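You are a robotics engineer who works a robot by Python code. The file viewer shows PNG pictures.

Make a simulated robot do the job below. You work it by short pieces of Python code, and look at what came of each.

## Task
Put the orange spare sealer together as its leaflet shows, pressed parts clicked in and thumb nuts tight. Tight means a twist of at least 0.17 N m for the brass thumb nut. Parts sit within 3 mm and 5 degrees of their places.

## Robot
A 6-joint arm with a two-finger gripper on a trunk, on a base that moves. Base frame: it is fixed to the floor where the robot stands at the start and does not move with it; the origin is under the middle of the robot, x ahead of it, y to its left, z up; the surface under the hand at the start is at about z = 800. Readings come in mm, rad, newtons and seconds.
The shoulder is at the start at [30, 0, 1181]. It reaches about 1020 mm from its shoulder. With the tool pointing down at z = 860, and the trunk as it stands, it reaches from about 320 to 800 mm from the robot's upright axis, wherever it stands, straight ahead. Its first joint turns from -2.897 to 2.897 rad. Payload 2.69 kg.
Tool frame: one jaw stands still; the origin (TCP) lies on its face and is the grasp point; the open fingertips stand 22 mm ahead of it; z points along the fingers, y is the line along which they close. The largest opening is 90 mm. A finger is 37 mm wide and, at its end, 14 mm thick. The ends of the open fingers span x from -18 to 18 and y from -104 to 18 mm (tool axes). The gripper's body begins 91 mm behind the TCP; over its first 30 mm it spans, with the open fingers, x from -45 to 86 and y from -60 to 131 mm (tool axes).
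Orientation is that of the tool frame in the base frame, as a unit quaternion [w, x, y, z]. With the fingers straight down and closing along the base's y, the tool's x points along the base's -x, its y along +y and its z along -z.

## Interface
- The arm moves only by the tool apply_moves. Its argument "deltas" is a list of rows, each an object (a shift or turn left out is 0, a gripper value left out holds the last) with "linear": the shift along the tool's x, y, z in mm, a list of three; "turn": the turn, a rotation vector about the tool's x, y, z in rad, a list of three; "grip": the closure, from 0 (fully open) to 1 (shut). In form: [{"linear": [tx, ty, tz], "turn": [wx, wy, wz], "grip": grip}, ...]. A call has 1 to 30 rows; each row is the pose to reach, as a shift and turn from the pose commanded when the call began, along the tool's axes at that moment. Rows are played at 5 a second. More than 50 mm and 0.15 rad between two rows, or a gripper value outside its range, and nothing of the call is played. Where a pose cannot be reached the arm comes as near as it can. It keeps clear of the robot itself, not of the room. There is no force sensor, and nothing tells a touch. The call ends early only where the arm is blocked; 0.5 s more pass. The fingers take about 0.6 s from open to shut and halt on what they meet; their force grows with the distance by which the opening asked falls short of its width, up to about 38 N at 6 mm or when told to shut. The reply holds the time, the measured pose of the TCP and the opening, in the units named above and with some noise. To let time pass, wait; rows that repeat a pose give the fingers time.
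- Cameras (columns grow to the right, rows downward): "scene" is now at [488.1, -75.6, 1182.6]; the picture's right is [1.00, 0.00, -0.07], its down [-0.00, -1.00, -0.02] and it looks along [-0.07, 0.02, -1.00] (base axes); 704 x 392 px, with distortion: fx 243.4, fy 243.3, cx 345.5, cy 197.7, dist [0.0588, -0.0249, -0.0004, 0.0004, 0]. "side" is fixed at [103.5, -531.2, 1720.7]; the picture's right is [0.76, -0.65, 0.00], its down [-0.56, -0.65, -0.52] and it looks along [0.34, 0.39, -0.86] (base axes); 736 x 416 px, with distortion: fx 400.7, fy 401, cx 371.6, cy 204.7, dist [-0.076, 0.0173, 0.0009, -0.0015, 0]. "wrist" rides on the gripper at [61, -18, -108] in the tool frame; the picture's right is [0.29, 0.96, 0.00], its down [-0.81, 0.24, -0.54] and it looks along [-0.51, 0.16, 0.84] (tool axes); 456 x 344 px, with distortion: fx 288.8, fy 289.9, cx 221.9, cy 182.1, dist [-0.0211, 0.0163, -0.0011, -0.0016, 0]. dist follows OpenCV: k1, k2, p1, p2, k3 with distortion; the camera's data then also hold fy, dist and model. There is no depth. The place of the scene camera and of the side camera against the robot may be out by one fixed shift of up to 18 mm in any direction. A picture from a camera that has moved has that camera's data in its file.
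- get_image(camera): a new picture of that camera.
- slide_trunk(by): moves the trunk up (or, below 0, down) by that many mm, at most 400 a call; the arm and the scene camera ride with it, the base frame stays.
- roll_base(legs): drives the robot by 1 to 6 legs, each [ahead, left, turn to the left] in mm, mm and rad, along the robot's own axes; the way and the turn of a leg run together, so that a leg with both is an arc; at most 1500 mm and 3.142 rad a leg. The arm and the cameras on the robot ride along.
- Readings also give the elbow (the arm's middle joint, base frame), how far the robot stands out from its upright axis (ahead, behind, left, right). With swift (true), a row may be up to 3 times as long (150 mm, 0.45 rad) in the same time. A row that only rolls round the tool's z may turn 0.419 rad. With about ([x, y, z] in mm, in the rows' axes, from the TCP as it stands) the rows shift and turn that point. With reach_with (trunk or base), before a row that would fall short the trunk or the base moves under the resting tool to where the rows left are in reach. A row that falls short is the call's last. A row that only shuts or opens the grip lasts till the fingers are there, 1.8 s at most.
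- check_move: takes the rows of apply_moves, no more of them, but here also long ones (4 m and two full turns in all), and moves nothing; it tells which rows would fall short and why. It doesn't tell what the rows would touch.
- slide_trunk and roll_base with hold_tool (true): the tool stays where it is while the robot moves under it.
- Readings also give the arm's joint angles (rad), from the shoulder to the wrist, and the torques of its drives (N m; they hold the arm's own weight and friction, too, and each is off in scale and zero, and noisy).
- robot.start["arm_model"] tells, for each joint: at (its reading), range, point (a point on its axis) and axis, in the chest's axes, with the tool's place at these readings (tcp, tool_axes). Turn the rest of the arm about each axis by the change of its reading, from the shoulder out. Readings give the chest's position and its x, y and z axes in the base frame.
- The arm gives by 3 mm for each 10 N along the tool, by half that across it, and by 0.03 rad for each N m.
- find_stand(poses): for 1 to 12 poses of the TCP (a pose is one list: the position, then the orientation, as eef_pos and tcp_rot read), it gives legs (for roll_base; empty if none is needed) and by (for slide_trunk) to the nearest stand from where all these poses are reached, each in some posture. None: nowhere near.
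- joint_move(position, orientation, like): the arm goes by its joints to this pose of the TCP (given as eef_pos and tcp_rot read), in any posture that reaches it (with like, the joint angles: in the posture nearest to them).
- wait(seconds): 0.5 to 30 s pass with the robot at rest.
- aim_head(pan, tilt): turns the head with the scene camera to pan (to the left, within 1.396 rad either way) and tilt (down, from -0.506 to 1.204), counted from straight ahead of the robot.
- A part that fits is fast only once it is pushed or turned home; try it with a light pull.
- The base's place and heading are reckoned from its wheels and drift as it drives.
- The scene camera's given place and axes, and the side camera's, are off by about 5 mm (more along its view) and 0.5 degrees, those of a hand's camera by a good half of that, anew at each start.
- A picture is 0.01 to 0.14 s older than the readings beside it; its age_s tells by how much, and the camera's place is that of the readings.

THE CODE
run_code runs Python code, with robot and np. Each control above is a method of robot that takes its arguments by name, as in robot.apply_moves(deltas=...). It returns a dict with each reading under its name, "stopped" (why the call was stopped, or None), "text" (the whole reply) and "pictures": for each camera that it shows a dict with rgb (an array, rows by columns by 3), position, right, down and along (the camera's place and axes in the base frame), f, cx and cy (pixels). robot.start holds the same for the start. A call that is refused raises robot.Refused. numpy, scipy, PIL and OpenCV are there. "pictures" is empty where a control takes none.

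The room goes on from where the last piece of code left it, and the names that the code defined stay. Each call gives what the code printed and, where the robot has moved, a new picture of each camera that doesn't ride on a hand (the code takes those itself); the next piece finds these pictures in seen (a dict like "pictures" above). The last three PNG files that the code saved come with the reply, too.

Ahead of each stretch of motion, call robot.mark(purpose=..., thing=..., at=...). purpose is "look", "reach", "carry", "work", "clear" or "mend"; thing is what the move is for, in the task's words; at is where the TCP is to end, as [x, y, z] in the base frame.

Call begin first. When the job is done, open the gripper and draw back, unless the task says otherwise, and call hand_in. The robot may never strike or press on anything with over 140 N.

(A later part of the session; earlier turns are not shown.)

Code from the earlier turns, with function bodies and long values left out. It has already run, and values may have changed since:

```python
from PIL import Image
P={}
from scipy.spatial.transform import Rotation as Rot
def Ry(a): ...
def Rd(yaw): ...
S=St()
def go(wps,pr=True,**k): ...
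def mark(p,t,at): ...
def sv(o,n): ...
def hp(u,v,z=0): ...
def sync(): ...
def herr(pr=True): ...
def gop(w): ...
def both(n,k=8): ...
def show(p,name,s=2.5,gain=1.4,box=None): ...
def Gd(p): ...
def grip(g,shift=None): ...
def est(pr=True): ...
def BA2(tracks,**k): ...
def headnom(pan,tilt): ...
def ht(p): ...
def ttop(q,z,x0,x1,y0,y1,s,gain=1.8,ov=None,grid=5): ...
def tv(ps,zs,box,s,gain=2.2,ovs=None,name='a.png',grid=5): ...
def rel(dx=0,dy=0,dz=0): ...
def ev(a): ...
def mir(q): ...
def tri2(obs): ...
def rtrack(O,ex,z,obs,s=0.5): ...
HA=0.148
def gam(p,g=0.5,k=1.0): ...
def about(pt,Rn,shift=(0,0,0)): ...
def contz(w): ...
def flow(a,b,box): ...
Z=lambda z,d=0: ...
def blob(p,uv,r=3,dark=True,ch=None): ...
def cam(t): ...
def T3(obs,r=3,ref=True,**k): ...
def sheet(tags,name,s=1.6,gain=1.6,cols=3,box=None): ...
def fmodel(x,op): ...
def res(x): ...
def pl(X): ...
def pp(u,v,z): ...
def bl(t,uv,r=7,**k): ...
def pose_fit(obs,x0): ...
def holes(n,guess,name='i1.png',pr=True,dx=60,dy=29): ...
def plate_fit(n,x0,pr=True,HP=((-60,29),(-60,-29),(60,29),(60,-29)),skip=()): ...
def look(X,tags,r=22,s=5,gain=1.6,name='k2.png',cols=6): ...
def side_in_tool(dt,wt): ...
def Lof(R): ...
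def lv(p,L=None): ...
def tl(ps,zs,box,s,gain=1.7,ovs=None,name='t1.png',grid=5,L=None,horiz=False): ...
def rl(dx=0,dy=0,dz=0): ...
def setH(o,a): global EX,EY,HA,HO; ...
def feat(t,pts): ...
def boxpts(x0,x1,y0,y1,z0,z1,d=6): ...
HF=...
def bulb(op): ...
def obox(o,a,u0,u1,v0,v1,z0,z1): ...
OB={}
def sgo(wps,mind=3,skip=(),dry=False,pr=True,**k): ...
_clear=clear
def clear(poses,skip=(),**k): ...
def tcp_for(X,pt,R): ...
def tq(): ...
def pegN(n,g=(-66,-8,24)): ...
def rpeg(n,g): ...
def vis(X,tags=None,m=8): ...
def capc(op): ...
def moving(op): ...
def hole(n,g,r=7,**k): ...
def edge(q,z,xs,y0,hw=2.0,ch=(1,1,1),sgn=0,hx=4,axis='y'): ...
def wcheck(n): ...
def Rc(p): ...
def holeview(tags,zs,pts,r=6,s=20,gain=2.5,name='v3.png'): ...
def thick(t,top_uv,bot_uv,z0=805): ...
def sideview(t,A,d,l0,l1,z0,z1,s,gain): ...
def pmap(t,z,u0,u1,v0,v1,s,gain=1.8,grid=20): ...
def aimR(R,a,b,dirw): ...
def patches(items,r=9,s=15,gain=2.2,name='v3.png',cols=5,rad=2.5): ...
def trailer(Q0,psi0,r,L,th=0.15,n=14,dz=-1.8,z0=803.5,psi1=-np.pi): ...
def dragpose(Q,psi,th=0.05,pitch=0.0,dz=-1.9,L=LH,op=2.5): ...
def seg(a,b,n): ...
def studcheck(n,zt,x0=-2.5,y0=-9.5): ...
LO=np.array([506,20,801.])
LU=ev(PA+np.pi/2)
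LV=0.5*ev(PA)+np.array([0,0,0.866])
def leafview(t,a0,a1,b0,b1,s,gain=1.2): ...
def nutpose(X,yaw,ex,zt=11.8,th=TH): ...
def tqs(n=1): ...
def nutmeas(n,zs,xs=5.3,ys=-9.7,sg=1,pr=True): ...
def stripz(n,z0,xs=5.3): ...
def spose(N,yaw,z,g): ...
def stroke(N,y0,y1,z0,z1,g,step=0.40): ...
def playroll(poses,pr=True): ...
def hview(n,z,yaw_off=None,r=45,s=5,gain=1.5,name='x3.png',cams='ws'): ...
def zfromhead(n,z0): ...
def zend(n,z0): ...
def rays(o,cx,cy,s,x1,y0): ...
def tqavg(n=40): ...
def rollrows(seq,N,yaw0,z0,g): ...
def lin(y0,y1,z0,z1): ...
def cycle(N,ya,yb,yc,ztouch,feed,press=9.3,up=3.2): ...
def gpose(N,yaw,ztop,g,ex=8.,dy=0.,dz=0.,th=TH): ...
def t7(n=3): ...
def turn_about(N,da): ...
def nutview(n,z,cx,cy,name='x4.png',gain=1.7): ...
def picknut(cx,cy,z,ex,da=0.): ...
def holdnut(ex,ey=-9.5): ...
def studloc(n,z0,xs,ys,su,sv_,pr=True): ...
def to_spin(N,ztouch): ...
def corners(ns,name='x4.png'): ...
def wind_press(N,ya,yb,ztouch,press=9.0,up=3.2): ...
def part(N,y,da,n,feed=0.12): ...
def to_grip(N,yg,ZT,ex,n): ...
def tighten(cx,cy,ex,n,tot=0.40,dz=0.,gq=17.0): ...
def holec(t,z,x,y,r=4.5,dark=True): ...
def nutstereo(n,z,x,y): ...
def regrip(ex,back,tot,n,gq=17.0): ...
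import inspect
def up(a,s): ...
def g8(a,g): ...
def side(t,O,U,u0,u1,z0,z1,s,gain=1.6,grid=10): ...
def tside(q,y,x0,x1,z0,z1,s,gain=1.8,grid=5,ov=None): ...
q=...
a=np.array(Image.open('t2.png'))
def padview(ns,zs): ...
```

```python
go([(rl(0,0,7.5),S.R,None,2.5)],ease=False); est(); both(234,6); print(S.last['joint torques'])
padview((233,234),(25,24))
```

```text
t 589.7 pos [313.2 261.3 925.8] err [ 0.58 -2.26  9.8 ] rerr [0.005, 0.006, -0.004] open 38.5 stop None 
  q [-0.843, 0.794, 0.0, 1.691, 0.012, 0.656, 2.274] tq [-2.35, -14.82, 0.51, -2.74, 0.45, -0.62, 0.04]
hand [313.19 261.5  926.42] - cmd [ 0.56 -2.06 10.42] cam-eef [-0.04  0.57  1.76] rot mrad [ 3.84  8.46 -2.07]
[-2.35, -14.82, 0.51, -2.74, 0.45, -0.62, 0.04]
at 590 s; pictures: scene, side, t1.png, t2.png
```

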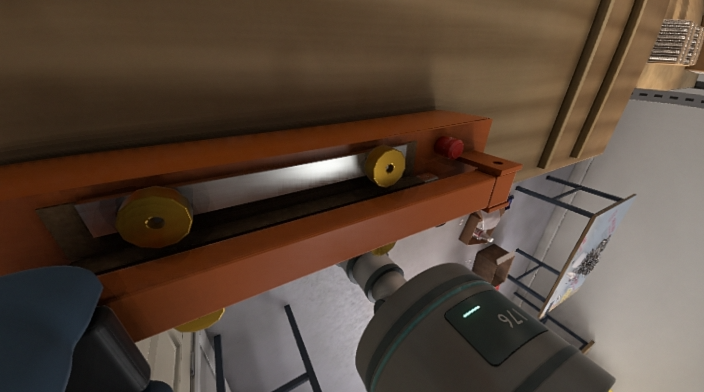

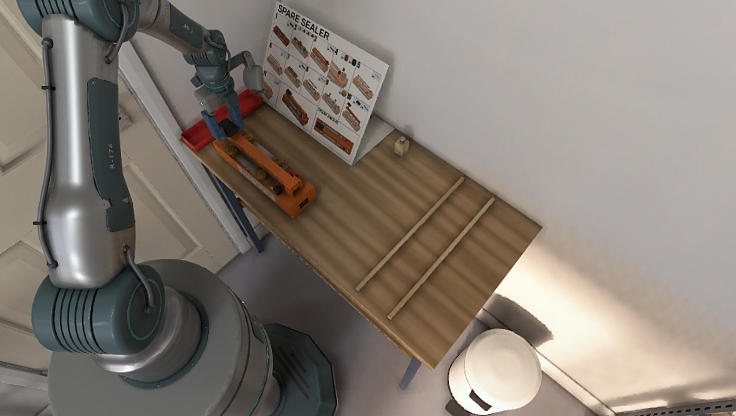

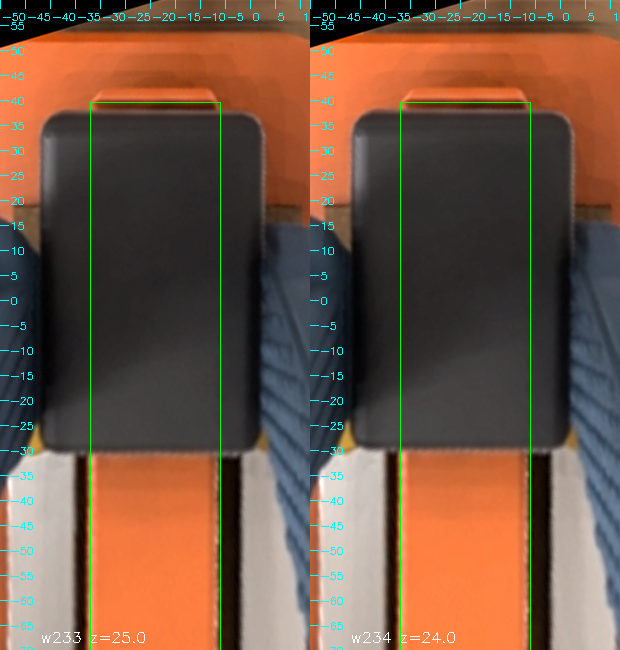

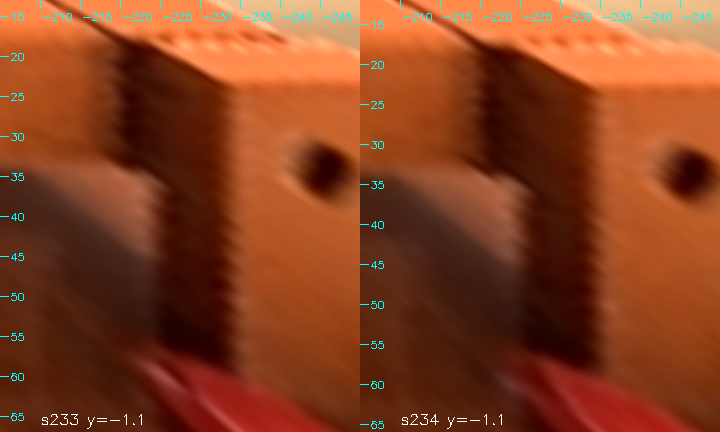

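```python
mark('work','black handle pad',rl(0,0,-12.6))
go([(rl(0,0,-12.6),S.R,None,4.5)],ease=False); est(); both(235,8); print(S.last['joint torques'])
for t in ('s232','s234','s235'):
    q=lv(P[t]); xs=[-35,-60,-100,-150]
    print(t,'arm near top edge',edge(q,24,xs,-30.5,hw=3.5,ch=(1,0,-1),hx=5),'far bottom',edge(q,42,xs,-6,hw=3.5,ch=(1,0,-1),hx=5),'strip',edge(q,58,[-70,-100],18,hw=3,ch=(0,1,1),hx=5))
sv(np.vstack([tside(lv(P[t]),-6.3,-250,0,10,70,5,2.0,grid=10) for t in ('s232','s234','s235')]),'t2.png')
```

```text
t 590.7 pos [311.8 260.7 927.4] err [-0.82 -2.86 -1.2 ] rerr [0.01, 0.002, -0.003] open 38.5 stop None 
  q [-0.845, 0.78, 0.0, 1.709, 0.01, 0.644, 2.274] tq [-0.72, -28.81, -0.19, -7.37, 0.01, 0.32, 0.04]
hand [312.01 261.24 927.63] - cmd [-0.62 -2.32 -0.97] cam-eef [0.59 1.56 0.65] rot mrad [ 9.23  0.82 -1.93]
[-0.72, -28.81, -0.19, -7.37, 0.01, 0.32, 0.04]
s232 arm near top edge [-33.68 -27.72 -27.73 -27.73] far bottom [-4.79 -4.67 -4.61 -4.73] strip [19.2 19.1]
s234 arm near top edge [-29.83 -29.49 -29.7  -30.  ] far bottom [-5.8  -5.82 -5.96 -6.35] strip [18.59 18.38]
s235 arm near top edge [-33.56 -29.81 -29.91 -30.09] far bottom [-6.2  -6.11 -6.16 -6.31] strip [19.43 19.2 ]
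at 591 s; pictures: scene, side, t2.png
```

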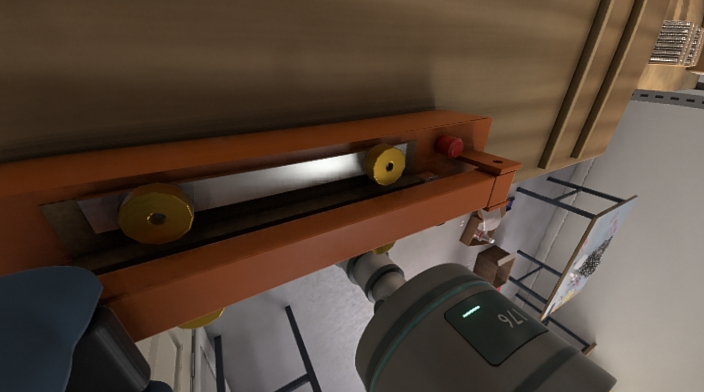

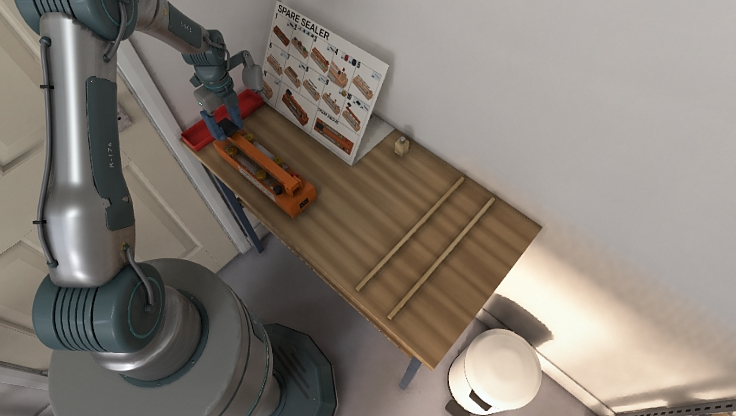

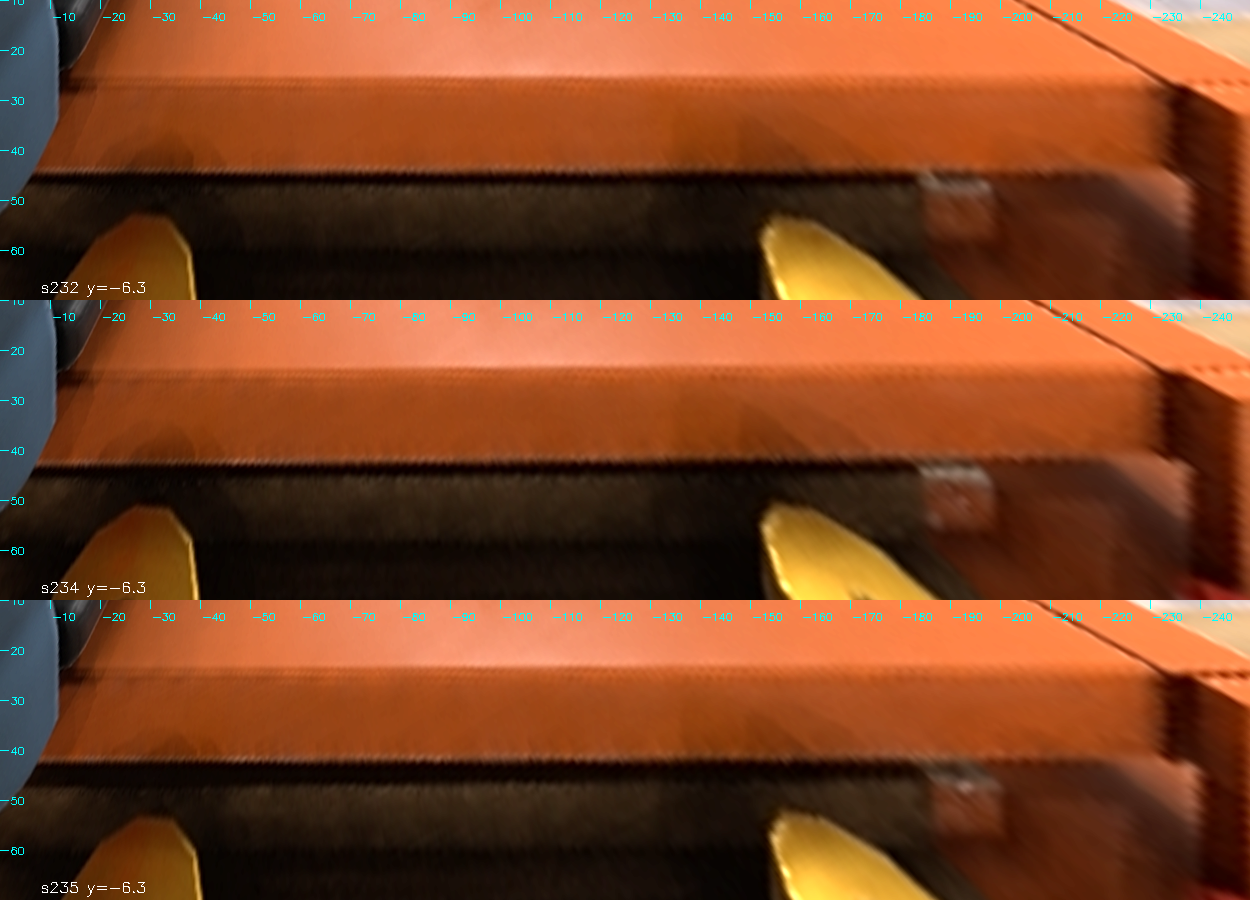

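```python
go([(rl(0,0,4.0),S.R,None,4)],ease=False); est(); both(236,8); print(S.last['joint torques'])
for n,z in((231,55.4),(232,45.4),(233,43.7),(234,43.6),(235,45.2),(236,43.8)):
    try: a=holec('s%d'%n,z,-30.5,9.5)
    except Exception as e: a=str(e)
    q=lv(P['w%d'%n])
    print(n,a,'arm end',edge(q,z-20.2,[-19],40,hw=1.6,hx=6,axis='x'),'plate end',edge(q,z+18.6,[-45,5],50.5,hw=3,hx=4,axis='x',ch=(1,0,-1)))
sv(np.vstack([tside(lv(P[t]),-6.3,-275,-200,10,70,8,2.0,grid=5) for t in ('s233','s236')]),'t2.png')
```

```text
t 591.2 pos [311.7 261.6 924.9] err [-0.92 -1.96  0.3 ] rerr [0.001, 0.004, 0.0] open 38.5 stop None 
  q [-0.845, 0.785, 0.0, 1.702, 0.007, 0.649, 2.279] tq [-0.94, -26.51, 0.41, -6.63, 0.22, -0.02, -0.03]
hand [312.32 261.81 925.3 ] - cmd [-0.31 -1.75  0.7 ] cam-eef [1.76 0.6  1.13] rot mrad [ 3.13  3.04 -5.38]
[-0.94, -26.51, 0.41, -6.63, 0.22, -0.02, -0.03]
231 [-30.48   9.91] arm end [40.46] plate end [51.61 52.3 ]
232 [-31.31  10.38] arm end [39.89] plate end [51.44 51.89]
233 [-31.36  10.4 ] arm end [40.31] plate end [51.26 51.48]
234 [-31.71  10.47] arm end [40.33] plate end [51.06 51.18]
235 [-32.48  10.79] arm end [40.07] plate end [50.34 50.4 ]
236 [-32.08  10.66] arm end [40.29] plate end [51.04 51.09]
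at 591 s; pictures: scene, side, t2.png
```

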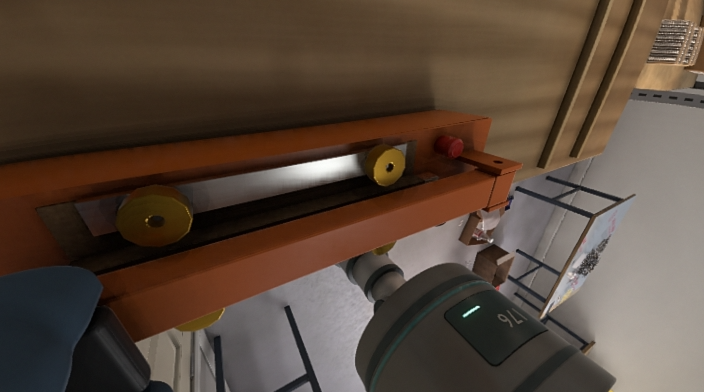

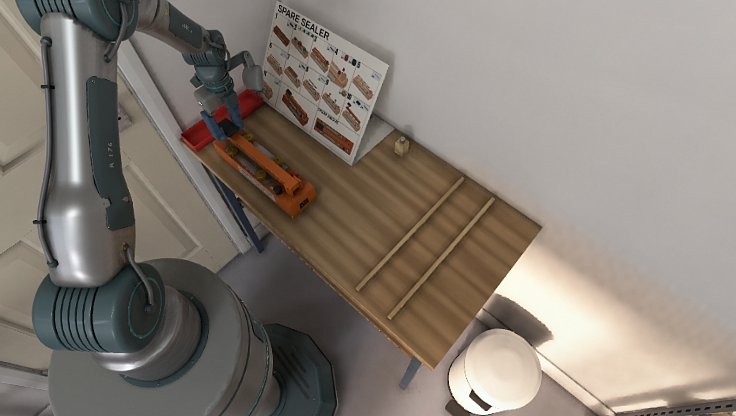

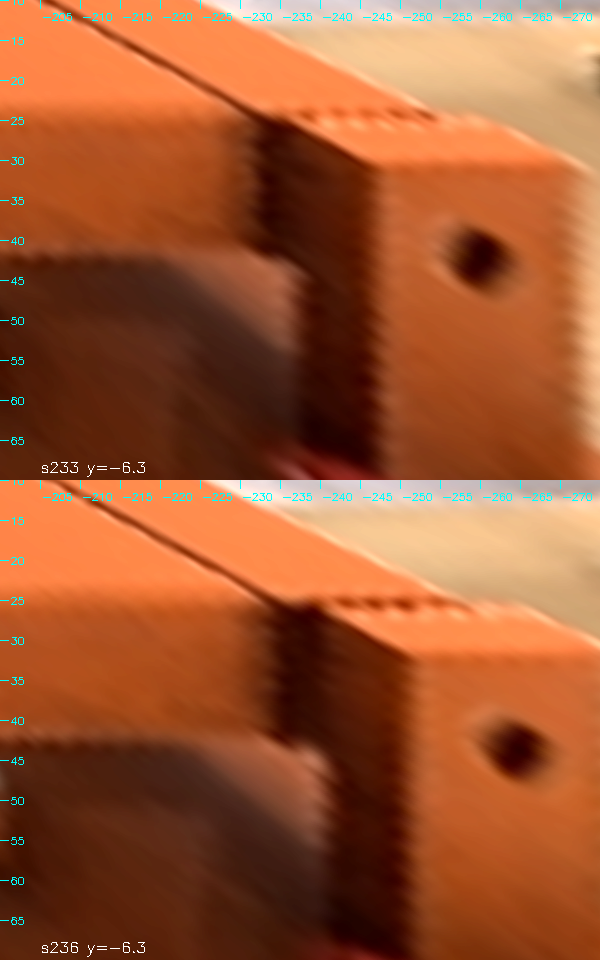

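```python
mark('work','orange arm',rl(-1.0,0,0))
go([(rl(-1.0,0.0,-0.3),S.R,None,2)],ease=False); est(); both(237,10); print(S.last['joint torques'])
for n,z in((231,55.4),(236,43.2),(237,43.2)):
    a=holec('s%d'%n,z,-30.5,9.5)
    q=lv(P['w%d'%n])
    print(n,a,'arm end',edge(q,z-20.2,[-19],40,hw=1.6,hx=6,axis='x'),'plate end',edge(q,z+18.6,[-45,5],51,hw=3,hx=4,axis='x',ch=(1,0,-1)), 'cover end',edge(q,z+17,[-51,13],11,hw=3,hx=2,axis='x',ch=(1,0,-1)))
sv(np.vstack([tside(lv(P[t]),-6.3,-275,-200,10+dz,70+dz,8,2.0,grid=5) for t,dz in (('s231',11.5),('s237',0))]),'t2.png')
```

```text
t 591.5 pos [311.7 261.5 924.9] err [-1.06 -1.07  0.  ] rerr [0.004, 0.005, -0.003] open 38.5 stop None 
  q [-0.845, 0.787, 0.0, 1.702, 0.009, 0.649, 2.278] tq [0.86, -24.97, -0.14, -5.75, -0.38, 0.22, -0.01]
hand [312.34 261.71 925.3 ] - cmd [-0.42 -0.86  0.4 ] cam-eef [1.83 0.61 1.15] rot mrad [ 4.37  3.62 -6.34]
[0.86, -24.97, -0.14, -5.75, -0.38, 0.22, -0.01]
231 [-30.48   9.91] arm end [40.46] plate end [51.61 52.3 ] cover end [9.09 8.71]
236 [-32.23  10.96] arm end [40.39] plate end [51.06 51.1 ] cover end [8.41 8.34]
237 [-32.21  10.95] arm end [40.4] plate end [51.05 51.1 ] cover end [8.37 8.3 ]
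at 592 s; pictures: scene, side, t2.png
```

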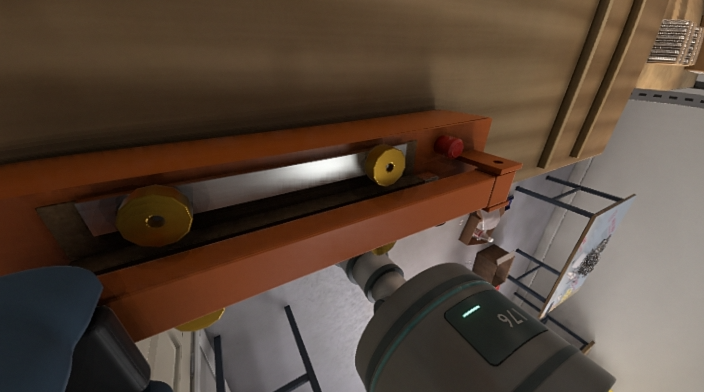

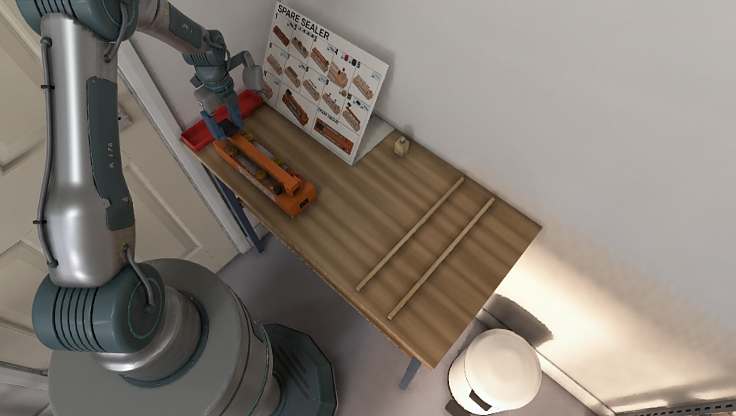

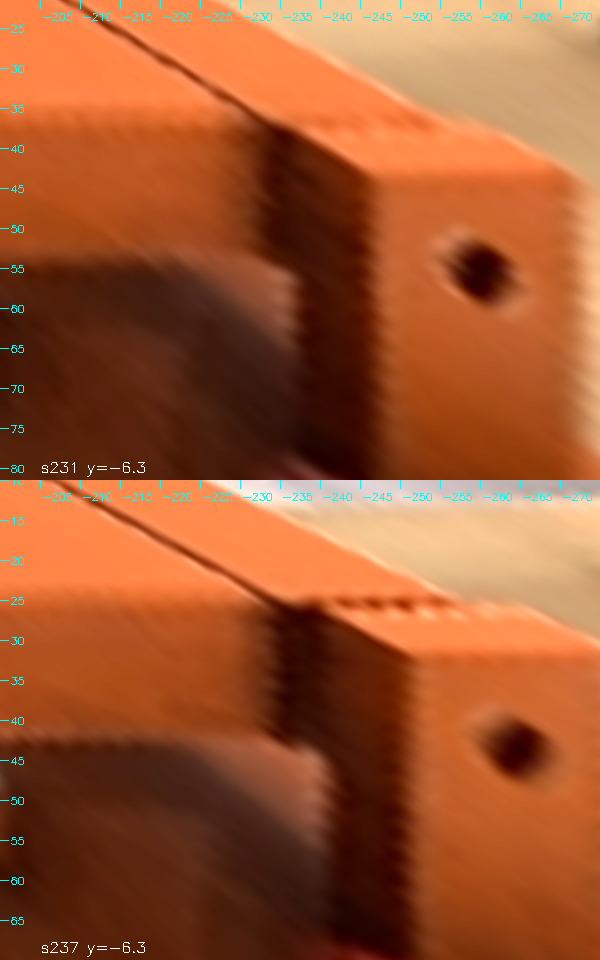

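```python
def armoff(n,z):
    a=holec('s%d'%n,z,-30.5,9.5); q=lv(P['w%d'%n])
    e=edge(q,z-20.2,[-19],40,hw=1.6,hx=6,axis='x')[0]; p=edge(q,z+18.6,[-45,5],51,hw=3,hx=4,axis='x',ch=(1,0,-1)).mean(); c=edge(q,z+17,[-51,13],10,hw=3,hx=2,axis='x',ch=(1,0,-1)).mean()
    print(n,'offset by nut %.2f plate %.2f cover %.2f'%(e-a[0]-70.94,11.5-(p-e),e-c-31.56),a)
go([(rl(0.3,0,-2.2),S.R,None,3),(rl(0.3,0,-0.2),S.R,None,3)],ease=False,blend=0); est(); both(238,10); print(S.last['joint torques'])
armoff(237,43.2); armoff(238,43.2)
```

```text
t 592.1 pos [313.4 261.5 925.2] err [ 0.68 -1.37  0.1 ] rerr [0.004, 0.005, -0.003] open 38.5 stop None 
  q [-0.843, 0.784, 0.0, 1.705, 0.007, 0.648, 2.279] tq [0.39, -25.13, 0.55, -6.57, -0.17, 0.35, 0.02]
hand [312.86 261.   925.65] - cmd [ 0.15 -1.87  0.55] cam-eef [-1.53 -1.44  1.29] rot mrad [ 5.39  3.36 -4.73]
[0.39, -25.13, 0.55, -6.57, -0.17, 0.35, 0.02]
237 offset by nut 1.67 plate 0.82 cover 1.33 [-32.21  10.95]
238 offset by nut 0.72 plate 0.27 cover 0.42 [-31.26  10.94]
at 592 s; pictures: scene, side
```

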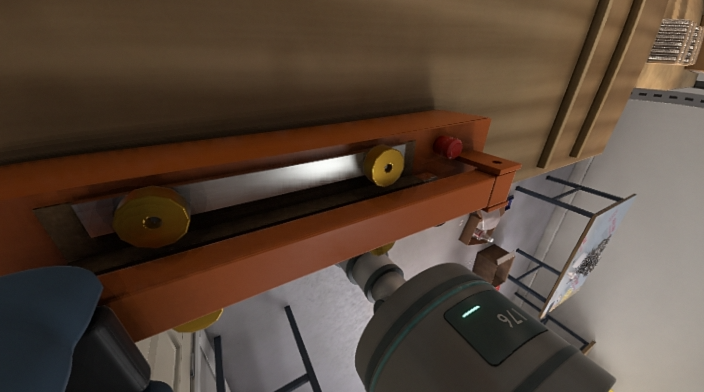

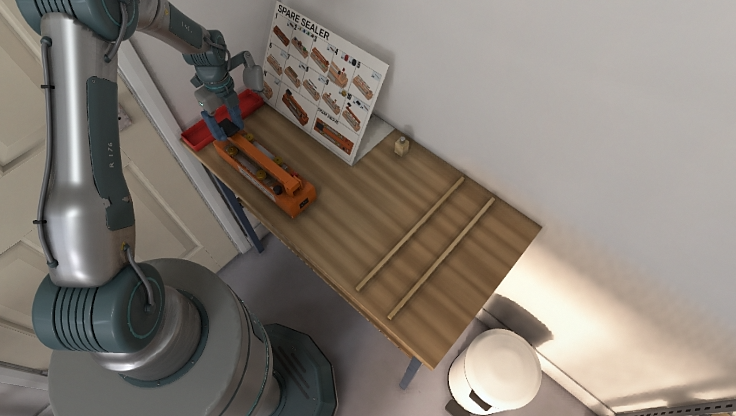

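```python
X=np.array([655.6,-34.3,850.]); vv=vis(X); print(vv[:40])
look(X,[t for d,t in vv[:18]],r=26,s=4,gain=1.6,name='k2.png',cols=6)
```

```text
[(102, 's70'), (109, 's65'), (132, 'w71'), (132, 'w72'), (141, 'w70'), (148, 'w65'), (153, 's168'), (160, 'w126'), (161, 's167'), (211, 's56'), (211, 's57'), (223, 's59'), (224, 's58'), (237, 's55'), (239, 's60'), (241, 's138'), (247, 's137'), (300, 's177'), (328, 's185'), (349, 's170'), (351, 's176'), (352, 's171'), (354, 's169'), (358, 's182'), (359, 's184'), (361, 's183'), (368, 's2'), (371, 's0'), (374, 's151'), (382, 's222'), (386, 's149'), (386, 's150'), (391, 's210'), (392, 's221'), (394, 's209'), (400, 's208'), (409, 's166'), (412, 's148'), (412, 's218'), (418, 's220')]
at 592 s; pictures: k2.png
```

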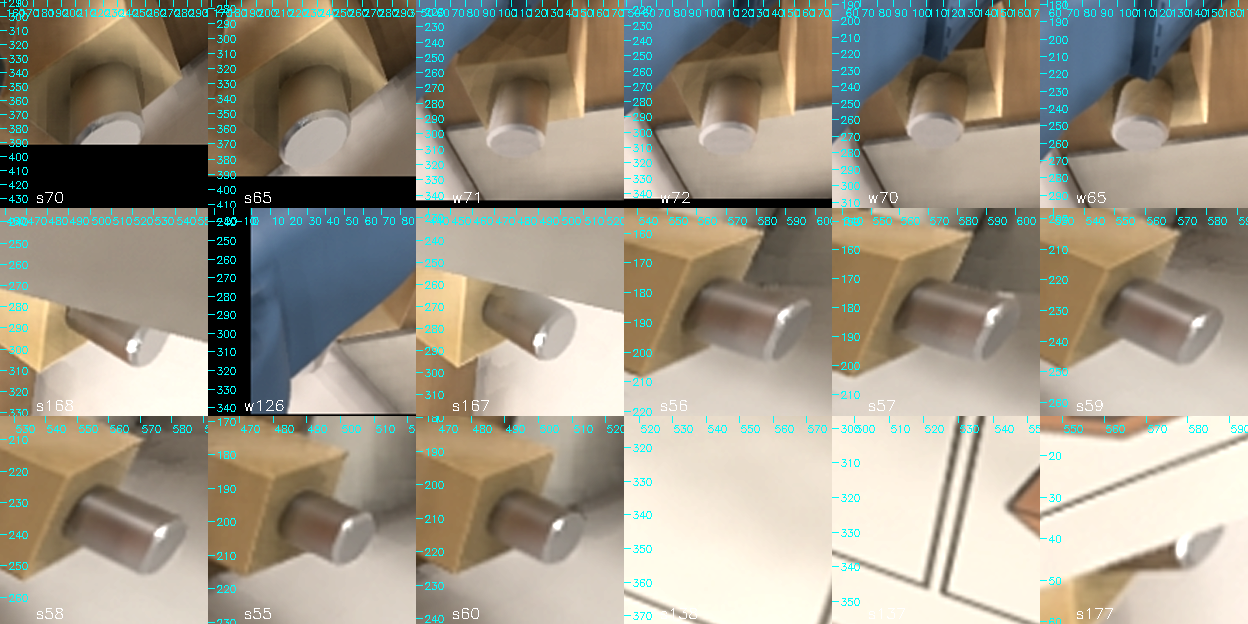

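```python
BT0=np.array([655.6,-34.3,0])
ims=[]
for t in ('s56','s57','s59','s58','s55','s60','s167','s65','w71','w70'):
    d=BT0-cam(t)['position']; d[2]=0; d/=np.linalg.norm(d); U=np.array([d[1],-d[0],0])
    print(t,(cam(t)['position']-BT0).round(0))
    ims.append(side(t,BT0,U,-18,18,825,875,7,gain=1.7,grid=5))
sv(np.vstack([np.hstack(ims[:5]),np.hstack(ims[5:])]),'x4.png')
import os
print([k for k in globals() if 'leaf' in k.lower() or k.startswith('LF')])
print([f for f in os.listdir('.') if 'leaf' in f or f.startswith('L')][:30])
```

```text
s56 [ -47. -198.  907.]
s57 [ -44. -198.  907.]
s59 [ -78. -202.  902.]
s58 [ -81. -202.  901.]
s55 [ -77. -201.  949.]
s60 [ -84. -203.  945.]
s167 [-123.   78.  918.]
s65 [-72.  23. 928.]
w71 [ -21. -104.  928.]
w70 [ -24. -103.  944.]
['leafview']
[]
at 592 s; pictures: x4.png
```

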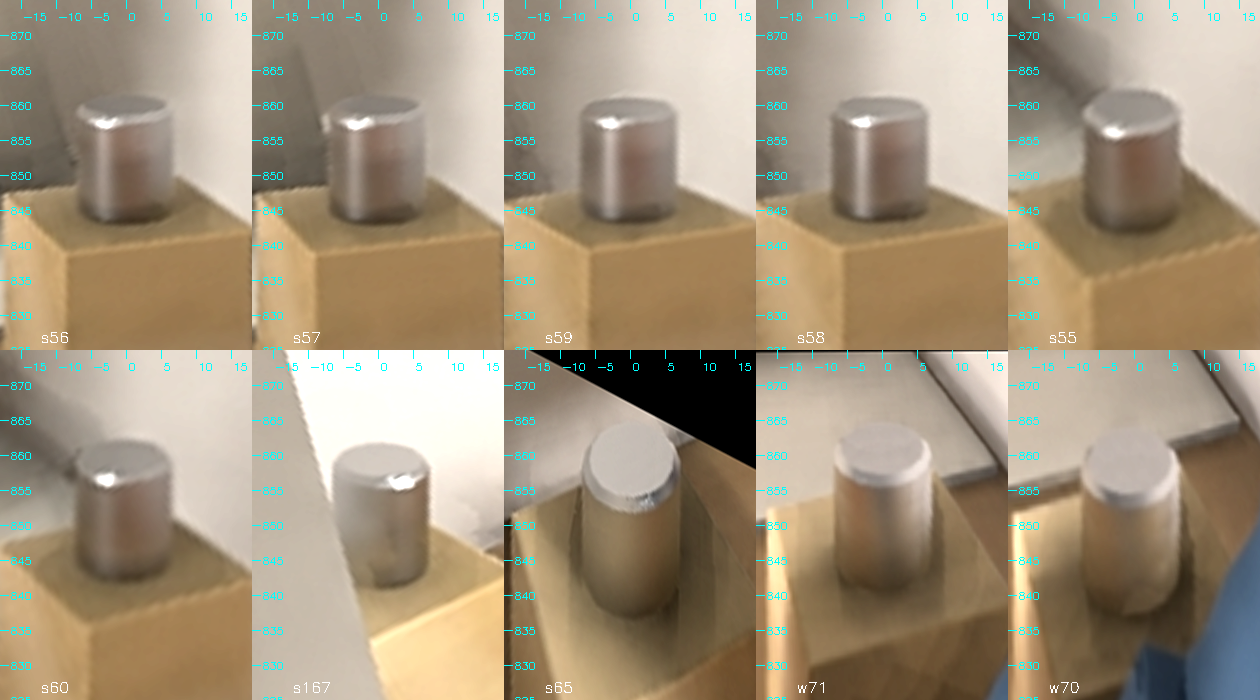

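```python
print(OB['leaf0'],OB['leaf12'])
# step 11 is at the lower left of the sheet
X=pp(-131.5+45*np.sin(0.524),292+400,801+45*np.cos(0.524)); print(X); print(vis(X)[:30])
```

```text
(array([506.,  20.,   0.]), np.float64(0.124040159664096), array([ -3.,  -1., 801.]), array([200., 425., 821.])) (array([506.,  20.,   0.]), np.float64(0.124040159664096), array([ 136.2,   -1. , 1041. ]), array([ 200.,  425., 1061.]))
[478.93 419.37 839.96]
[(226, 's155'), (258, 's199'), (258, 's200'), (258, 's203'), (275, 's10'), (303, 's4'), (324, 's96'), (327, 's98'), (327, 's99'), (328, 'w166'), (329, 's97'), (331, 'w165'), (335, 'w164'), (336, 'w148'), (336, 'w163'), (337, 'w162'), (339, 'w140'), (339, 'w141'), (343, 'w147'), (344, 'w139'), (346, 'w146'), (351, 'w142'), (351, 'w145'), (352, 'w155'), (357, 's217'), (364, 's61'), (366, 'w6'), (367, 's68'), (368, 's69'), (377, 's181')]
at 592 s; pictures: none, as the robot has not moved
```

```python
print(LO,LU,LV)
ims=[leafview(t,290,430,0,115,3.6,1.5) for t in ('s155','s199','s10','s4','s96','w166')]
sv(np.vstack([np.hstack(ims[:3]),np.hstack(ims[3:])]),'x4.png')
```

```text
[506.  20. 801.] [-0.12  0.99  0.  ] [0.5  0.06 0.87]
at 592 s; pictures: x4.png
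```

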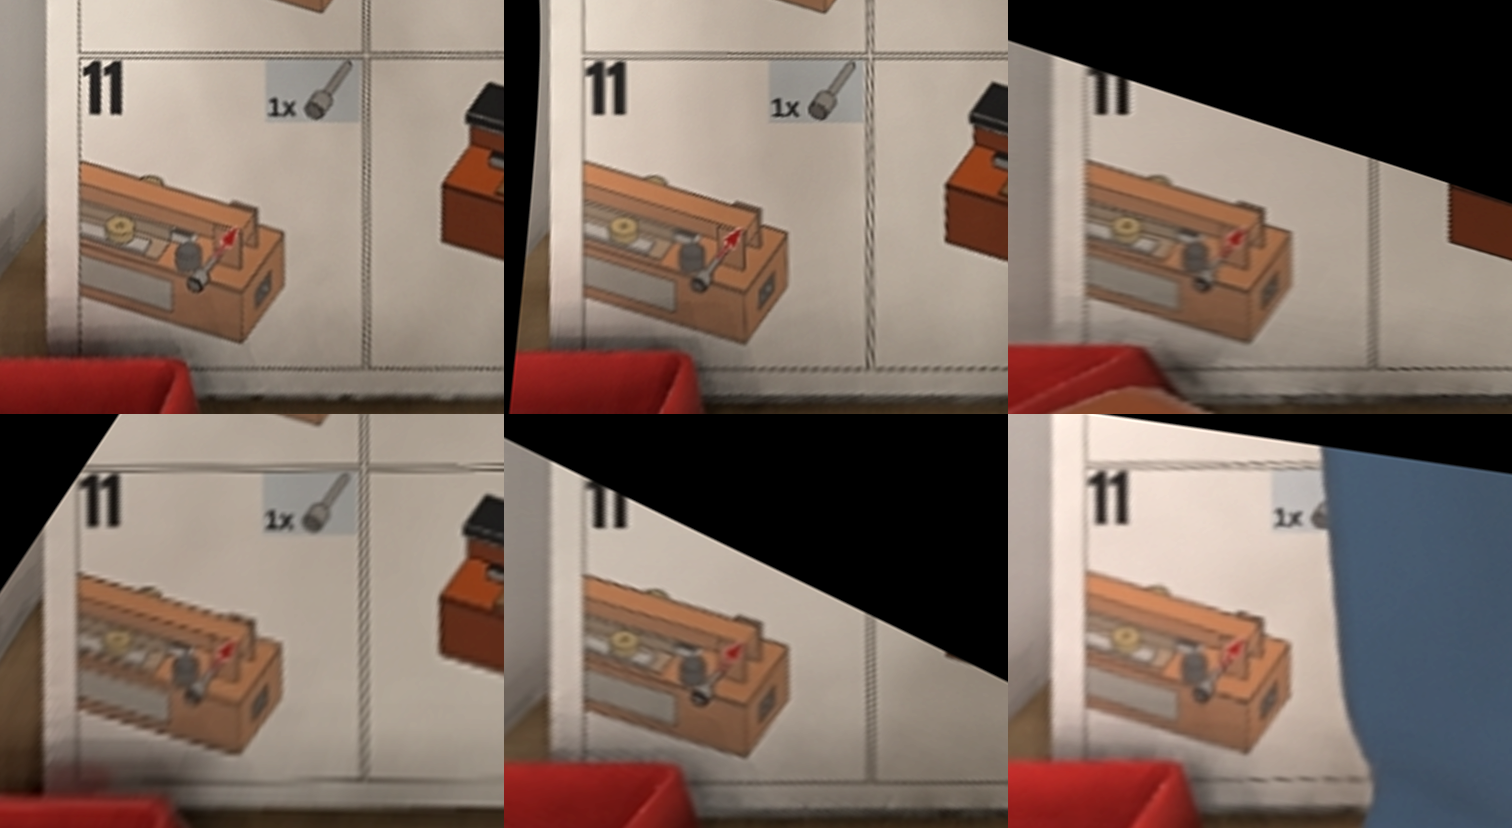

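```python
import types
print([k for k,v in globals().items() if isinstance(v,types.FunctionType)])
print(robot.start['arm_model'])
print({k:S.last[k] for k in S.last if k not in('text','pictures')})
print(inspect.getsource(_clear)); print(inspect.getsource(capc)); print({k:(v.min(0),v.max(0),len(v)) for k,v in HF.items()})
```

```text
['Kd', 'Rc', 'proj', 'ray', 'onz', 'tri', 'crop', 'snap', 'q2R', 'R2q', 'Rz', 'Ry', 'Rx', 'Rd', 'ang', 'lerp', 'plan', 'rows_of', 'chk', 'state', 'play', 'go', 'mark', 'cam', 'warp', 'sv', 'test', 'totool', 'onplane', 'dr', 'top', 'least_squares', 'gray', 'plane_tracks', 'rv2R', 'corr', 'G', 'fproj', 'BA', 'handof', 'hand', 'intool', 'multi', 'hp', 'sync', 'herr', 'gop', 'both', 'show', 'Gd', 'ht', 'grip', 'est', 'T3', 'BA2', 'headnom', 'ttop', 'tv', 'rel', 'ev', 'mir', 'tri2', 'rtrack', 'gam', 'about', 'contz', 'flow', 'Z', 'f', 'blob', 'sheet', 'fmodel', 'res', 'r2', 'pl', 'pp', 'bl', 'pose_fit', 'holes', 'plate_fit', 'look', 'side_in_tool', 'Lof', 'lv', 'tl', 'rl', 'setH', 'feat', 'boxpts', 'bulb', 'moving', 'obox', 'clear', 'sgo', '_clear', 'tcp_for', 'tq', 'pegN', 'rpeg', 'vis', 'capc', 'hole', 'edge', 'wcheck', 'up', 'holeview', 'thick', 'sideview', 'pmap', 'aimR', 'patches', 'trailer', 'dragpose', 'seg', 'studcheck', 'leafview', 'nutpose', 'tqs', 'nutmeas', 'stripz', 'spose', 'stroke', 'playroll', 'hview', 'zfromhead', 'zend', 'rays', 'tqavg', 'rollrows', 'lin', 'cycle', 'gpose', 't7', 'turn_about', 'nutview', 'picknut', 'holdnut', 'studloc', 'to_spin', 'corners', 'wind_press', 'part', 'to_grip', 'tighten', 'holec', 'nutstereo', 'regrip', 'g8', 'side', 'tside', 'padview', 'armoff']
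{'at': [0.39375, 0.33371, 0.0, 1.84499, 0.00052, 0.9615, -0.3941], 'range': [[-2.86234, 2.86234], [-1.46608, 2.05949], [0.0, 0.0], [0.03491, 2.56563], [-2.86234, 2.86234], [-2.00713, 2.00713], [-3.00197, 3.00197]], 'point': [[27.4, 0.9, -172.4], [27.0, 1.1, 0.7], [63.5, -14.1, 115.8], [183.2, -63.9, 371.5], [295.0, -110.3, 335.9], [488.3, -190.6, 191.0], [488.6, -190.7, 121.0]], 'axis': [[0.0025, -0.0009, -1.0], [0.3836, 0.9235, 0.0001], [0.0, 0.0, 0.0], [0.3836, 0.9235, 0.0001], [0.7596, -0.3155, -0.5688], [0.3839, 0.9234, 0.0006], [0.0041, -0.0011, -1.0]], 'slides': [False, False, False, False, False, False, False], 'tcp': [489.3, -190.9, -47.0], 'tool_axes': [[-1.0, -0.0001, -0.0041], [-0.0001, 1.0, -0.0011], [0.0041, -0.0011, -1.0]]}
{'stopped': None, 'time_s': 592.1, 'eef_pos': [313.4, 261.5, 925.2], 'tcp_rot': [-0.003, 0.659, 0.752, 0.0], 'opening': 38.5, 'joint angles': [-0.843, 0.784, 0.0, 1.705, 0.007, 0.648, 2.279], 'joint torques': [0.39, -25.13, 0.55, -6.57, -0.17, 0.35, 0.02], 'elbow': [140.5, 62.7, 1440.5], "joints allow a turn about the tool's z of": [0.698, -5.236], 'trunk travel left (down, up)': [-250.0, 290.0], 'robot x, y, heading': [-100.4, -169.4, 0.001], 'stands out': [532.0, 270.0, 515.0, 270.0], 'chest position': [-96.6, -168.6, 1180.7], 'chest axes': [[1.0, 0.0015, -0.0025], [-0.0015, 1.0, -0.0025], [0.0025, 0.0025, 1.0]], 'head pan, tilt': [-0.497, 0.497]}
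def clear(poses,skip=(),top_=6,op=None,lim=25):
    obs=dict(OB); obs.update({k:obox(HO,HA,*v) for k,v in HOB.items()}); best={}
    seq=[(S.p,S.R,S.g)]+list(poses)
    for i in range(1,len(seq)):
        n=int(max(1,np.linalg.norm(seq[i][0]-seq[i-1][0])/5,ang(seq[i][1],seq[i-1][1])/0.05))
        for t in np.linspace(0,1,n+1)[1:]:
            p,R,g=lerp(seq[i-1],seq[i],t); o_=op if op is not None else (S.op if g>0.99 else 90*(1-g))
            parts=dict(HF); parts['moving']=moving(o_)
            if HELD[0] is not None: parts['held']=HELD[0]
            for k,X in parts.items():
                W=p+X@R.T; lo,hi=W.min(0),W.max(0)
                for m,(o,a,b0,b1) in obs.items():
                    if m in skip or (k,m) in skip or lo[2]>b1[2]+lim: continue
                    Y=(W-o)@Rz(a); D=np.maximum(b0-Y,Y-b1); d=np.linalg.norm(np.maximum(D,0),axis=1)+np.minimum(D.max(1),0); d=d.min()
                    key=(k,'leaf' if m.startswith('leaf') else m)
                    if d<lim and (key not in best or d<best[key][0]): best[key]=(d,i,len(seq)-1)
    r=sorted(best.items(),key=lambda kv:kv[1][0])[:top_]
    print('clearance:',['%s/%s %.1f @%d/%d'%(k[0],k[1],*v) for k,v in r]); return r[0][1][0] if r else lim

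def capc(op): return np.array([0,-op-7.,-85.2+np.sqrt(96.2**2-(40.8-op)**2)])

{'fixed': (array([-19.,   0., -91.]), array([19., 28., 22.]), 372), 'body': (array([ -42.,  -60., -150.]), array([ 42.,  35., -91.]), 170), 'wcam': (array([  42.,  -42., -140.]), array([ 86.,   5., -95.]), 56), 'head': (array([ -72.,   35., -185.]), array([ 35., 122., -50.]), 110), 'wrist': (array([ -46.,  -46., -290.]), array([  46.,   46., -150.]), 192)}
at 592 s; pictures: none, as the robot has not moved
```

```python
AM=robot.start['arm_model']
def fk(q,pts=False,ch=None):
    C=np.array(S.last['chest position']) if ch is None else ch; A=np.array(S.last['chest axes']).T
    Rr=np.eye(3); t=np.zeros(3); J=[]
    for i in range(7):
        ax=np.array(AM['axis'][i]); p=np.array(AM['point'][i])
        J.append(C+A@(Rr@p+t))
        if np.linalg.norm(ax)<0.5: continue
        Ri=Rot.from_rotvec(ax/np.linalg.norm(ax)*(q[i]-AM['at'][i])).as_matrix()
        t=t+Rr@(p-Ri@p); Rr=Rr@Ri
    p=C+A@(Rr@np.array(AM['tcp'])+t); R=Rot.from_matrix(A@Rr@np.array(AM['tool_axes']).T).as_matrix()
    return (p,R,J) if pts else (p,R)
def ik(p,R,q0):
    idx=[0,1,3,4,5,6]
    def f_(x):
        q=np.zeros(7); q[idx]=x; a,b=fk(q); return np.r_[a-p,300*Rot.from_matrix(b@R.T).as_rotvec()]
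    import scipy.optimize as so
    r=so.least_squares(f_,np.array(q0)[idx]); q=np.zeros(7); q[idx]=r.x; return q,np.linalg.norm(r.fun)
q0=np.array(S.last['joint angles']); a,b=fk(q0); print(a,S.last['eef_pos'],Rot.from_matrix(b@S.R.T).as_rotvec())
def Rpick(az,al):
    z=np.array([np.cos(az)*np.cos(al),np.sin(az)*np.cos(al),-np.sin(al)]); x=np.array([np.cos(az)*np.sin(al),np.sin(az)*np.sin(al),np.cos(al)]); return np.stack([x,np.cross(z,x),z],1)
def Rins(al,rho):
    R=Rd(HA)@Ry(-al); u=np.array([np.cos(HA),np.sin(HA),0]); return Rot.from_rotvec(u*rho).as_matrix()@R
for al in (0.26,0.35):
    d=np.array([-np.cos(al),0,np.sin(al)]); print('pin dir at insertion',Rins(al,0)@d,'at pick',Rpick(0.18,al)@d)
    Cc=np.array([-13.5,-7,7.5])
    for az in (0.0,0.18,0.4,0.6):
        R=Rpick(az,al); p=np.array([655.6,-34.3,852])-R@Cc
        print('pick',al,az,p.round(),ik(p,R,[-0.18,1.0,0,1.7,0,-0.5,0]))
    for rho in (0,0.3,0.5,-0.3):
        R=Rins(al,rho)
        for u in (-70,-25.5):
            p=hp(u,-156,893)-R@Cc
            print('ins',al,rho,u,p.round(),(R[:,2]).round(2),ik(p,R,[-0.4,0.6,0,2.3,0 if rho==0 else np.sign(rho)*1.2,0.3,0 if rho==0 else -np.sign(rho)*1.2]))
```

```text
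[311.   261.68 927.8 ] [313.4, 261.5, 925.2] [ 0. -0. -0.]
pin dir at insertion [ 0.99  0.13 -0.  ] at pick [-0. -0. -1.]
pick 0.26 0.0 [652. -41. 867.] (array([-0.25,  1.21,  0.  ,  1.73,  0.27, -1.11, -3.19]), np.float64(6.417400254395452e-13))
pick 0.26 0.18 [653. -42. 867.] (array([-0.17,  1.21,  0.  ,  1.74, -0.01, -1.12, -3.14]), np.float64(3.9431641867262775e-13))
pick 0.26 0.4 [655. -42. 867.] (array([-0.07,  1.22,  0.  ,  1.71, -0.36, -1.11,  3.22]), np.float64(1.773187455092495e-12))
pick 0.26 0.6 [656. -42. 867.] (array([ 0.01,  1.24,  0.  ,  1.63, -0.67, -1.09,  3.32]), np.float64(5.359097673814539e-13))
ins 0.26 0 -70 [242.   9. 897.] [ 0.25  0.03 -0.97] (array([-0.59,  0.57,  0.  ,  2.54,  0.49, -0.24, -0.03]), np.float64(2.3565073554661347e-13))
ins 0.26 0 -25.5 [286.  15. 897.] [ 0.25  0.03 -0.97] (array([-0.53,  0.6 ,  0.  ,  2.43,  0.65, -0.16, -0.26]), np.float64(7.935992875972487e-12))
ins 0.26 0.3 -70 [242.   7. 899.] [ 0.22  0.32 -0.92] (array([-0.36,  0.6 ,  0.  ,  2.6 ,  2.6 ,  0.45, -2.34]), np.float64(4.823790716075124e-13))
ins 0.26 0.3 -25.5 [286.  13. 899.] [ 0.22  0.32 -0.92] (array([-0.33,  0.61,  0.  ,  2.49,  2.43,  0.36, -2.18]), np.float64(2.7705819003695804e-13))
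ins 0.26 0.5 -70 [242.   6. 900.] [ 0.19  0.49 -0.85] (array([-0.21,  0.66,  0.  ,  2.61,  2.3 ,  0.64, -2.19]), np.float64(3.288236562315067e-13))
ins 0.26 0.5 -25.5 [286.  12. 900.] [ 0.19  0.49 -0.85] (array([-0.2 ,  0.66,  0.  ,  2.49,  2.16,  0.57, -2.03]), np.float64(3.8176960298898526e-13))
ins 0.26 -0.3 -70 [241.  10. 895.] [ 0.29 -0.25 -0.92] (array([-0.77,  0.63,  0.  ,  2.44, -1.49,  0.39,  2.08]), np.float64(3.4398006688282935e-13))
ins 0.26 -0.3 -25.5 [286.  16. 895.] [ 0.29 -0.25 -0.92] (array([-0.7 ,  0.65,  0.  ,  2.33, -1.37,  0.39,  1.87]), np.float64(2.7860916430868754e-13))
pin dir at insertion [ 0.99  0.13 -0.  ] at pick [ 0.  0. -1.]
pick 0.35 0.0 [653. -41. 867.] (array([-0.25,  1.17,  0.  ,  1.74,  0.28, -0.99, -3.21]), np.float64(4.060468702662829e-13))
pick 0.35 0.18 [654. -42. 867.] (array([-0.17,  1.17,  0.  ,  1.75, -0.01, -0.99, -3.14]), np.float64(5.96953449294622e-13))
pick 0.35 0.4 [656. -42. 867.] (array([-0.07,  1.17,  0.  ,  1.71, -0.37, -0.98,  3.24]), np.float64(3.7547905836339955e-13))
pick 0.35 0.6 [658. -41. 867.] (array([ 0.  ,  1.19,  0.  ,  1.64, -0.7 , -0.98,  3.35]), np.float64(1.4204759304127887e-13))
ins 0.35 0 -70 [241.   9. 895.] [ 0.34  0.05 -0.94] (array([-0.62,  0.59,  0.  ,  2.59,  0.43, -0.39,  0.06]), np.float64(2.1759079782781585e-13))
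ins 0.35 0 -25.5 [285.  15. 895.] [ 0.34  0.05 -0.94] (array([-0.56,  0.61,  0.  ,  2.48,  0.48, -0.3 , -0.06]), np.float64(2.2649440650642967e-13))
ins 0.35 0.3 -70 [241.   8. 897.] [ 0.3   0.32 -0.9 ] (array([-0.39,  0.62,  0.  ,  2.65,  2.8 ,  0.58, -2.5 ]), np.float64(4.690478012591305e-13))
ins 0.35 0.3 -25.5 [285.  14. 897.] [ 0.3   0.32 -0.9 ] (array([-0.35,  0.63,  0.  ,  2.54,  2.7 ,  0.48, -2.42]), np.float64(3.940003143047386e-13))
ins 0.35 0.5 -70 [242.   7. 898.] [ 0.28  0.49 -0.82] (array([-0.23,  0.69,  0.  ,  2.66,  2.49,  0.76, -2.35]), np.float64(2.1774143938663841e-13))
ins 0.35 0.5 -25.5 [286.  13. 898.] [ 0.28  0.49 -0.82] (array([-0.21,  0.68,  0.  ,  2.54,  2.38,  0.66, -2.23]), np.float64(3.070905110197068e-13))
ins 0.35 -0.3 -70 [241.   9. 893.] [ 0.38 -0.23 -0.9 ] (array([-0.81,  0.65,  0.  ,  2.48, -1.77,  0.45,  2.39]), np.float64(3.214779264663791e-13))
ins 0.35 -0.3 -25.5 [285.  15. 893.] [ 0.38 -0.23 -0.9 ] (array([-0.73,  0.66,  0.  ,  2.38, -1.68,  0.44,  2.2 ]), np.float64(2.8275877548719413e-13))
at 592 s; pictures: none, as the robot has not moved
```

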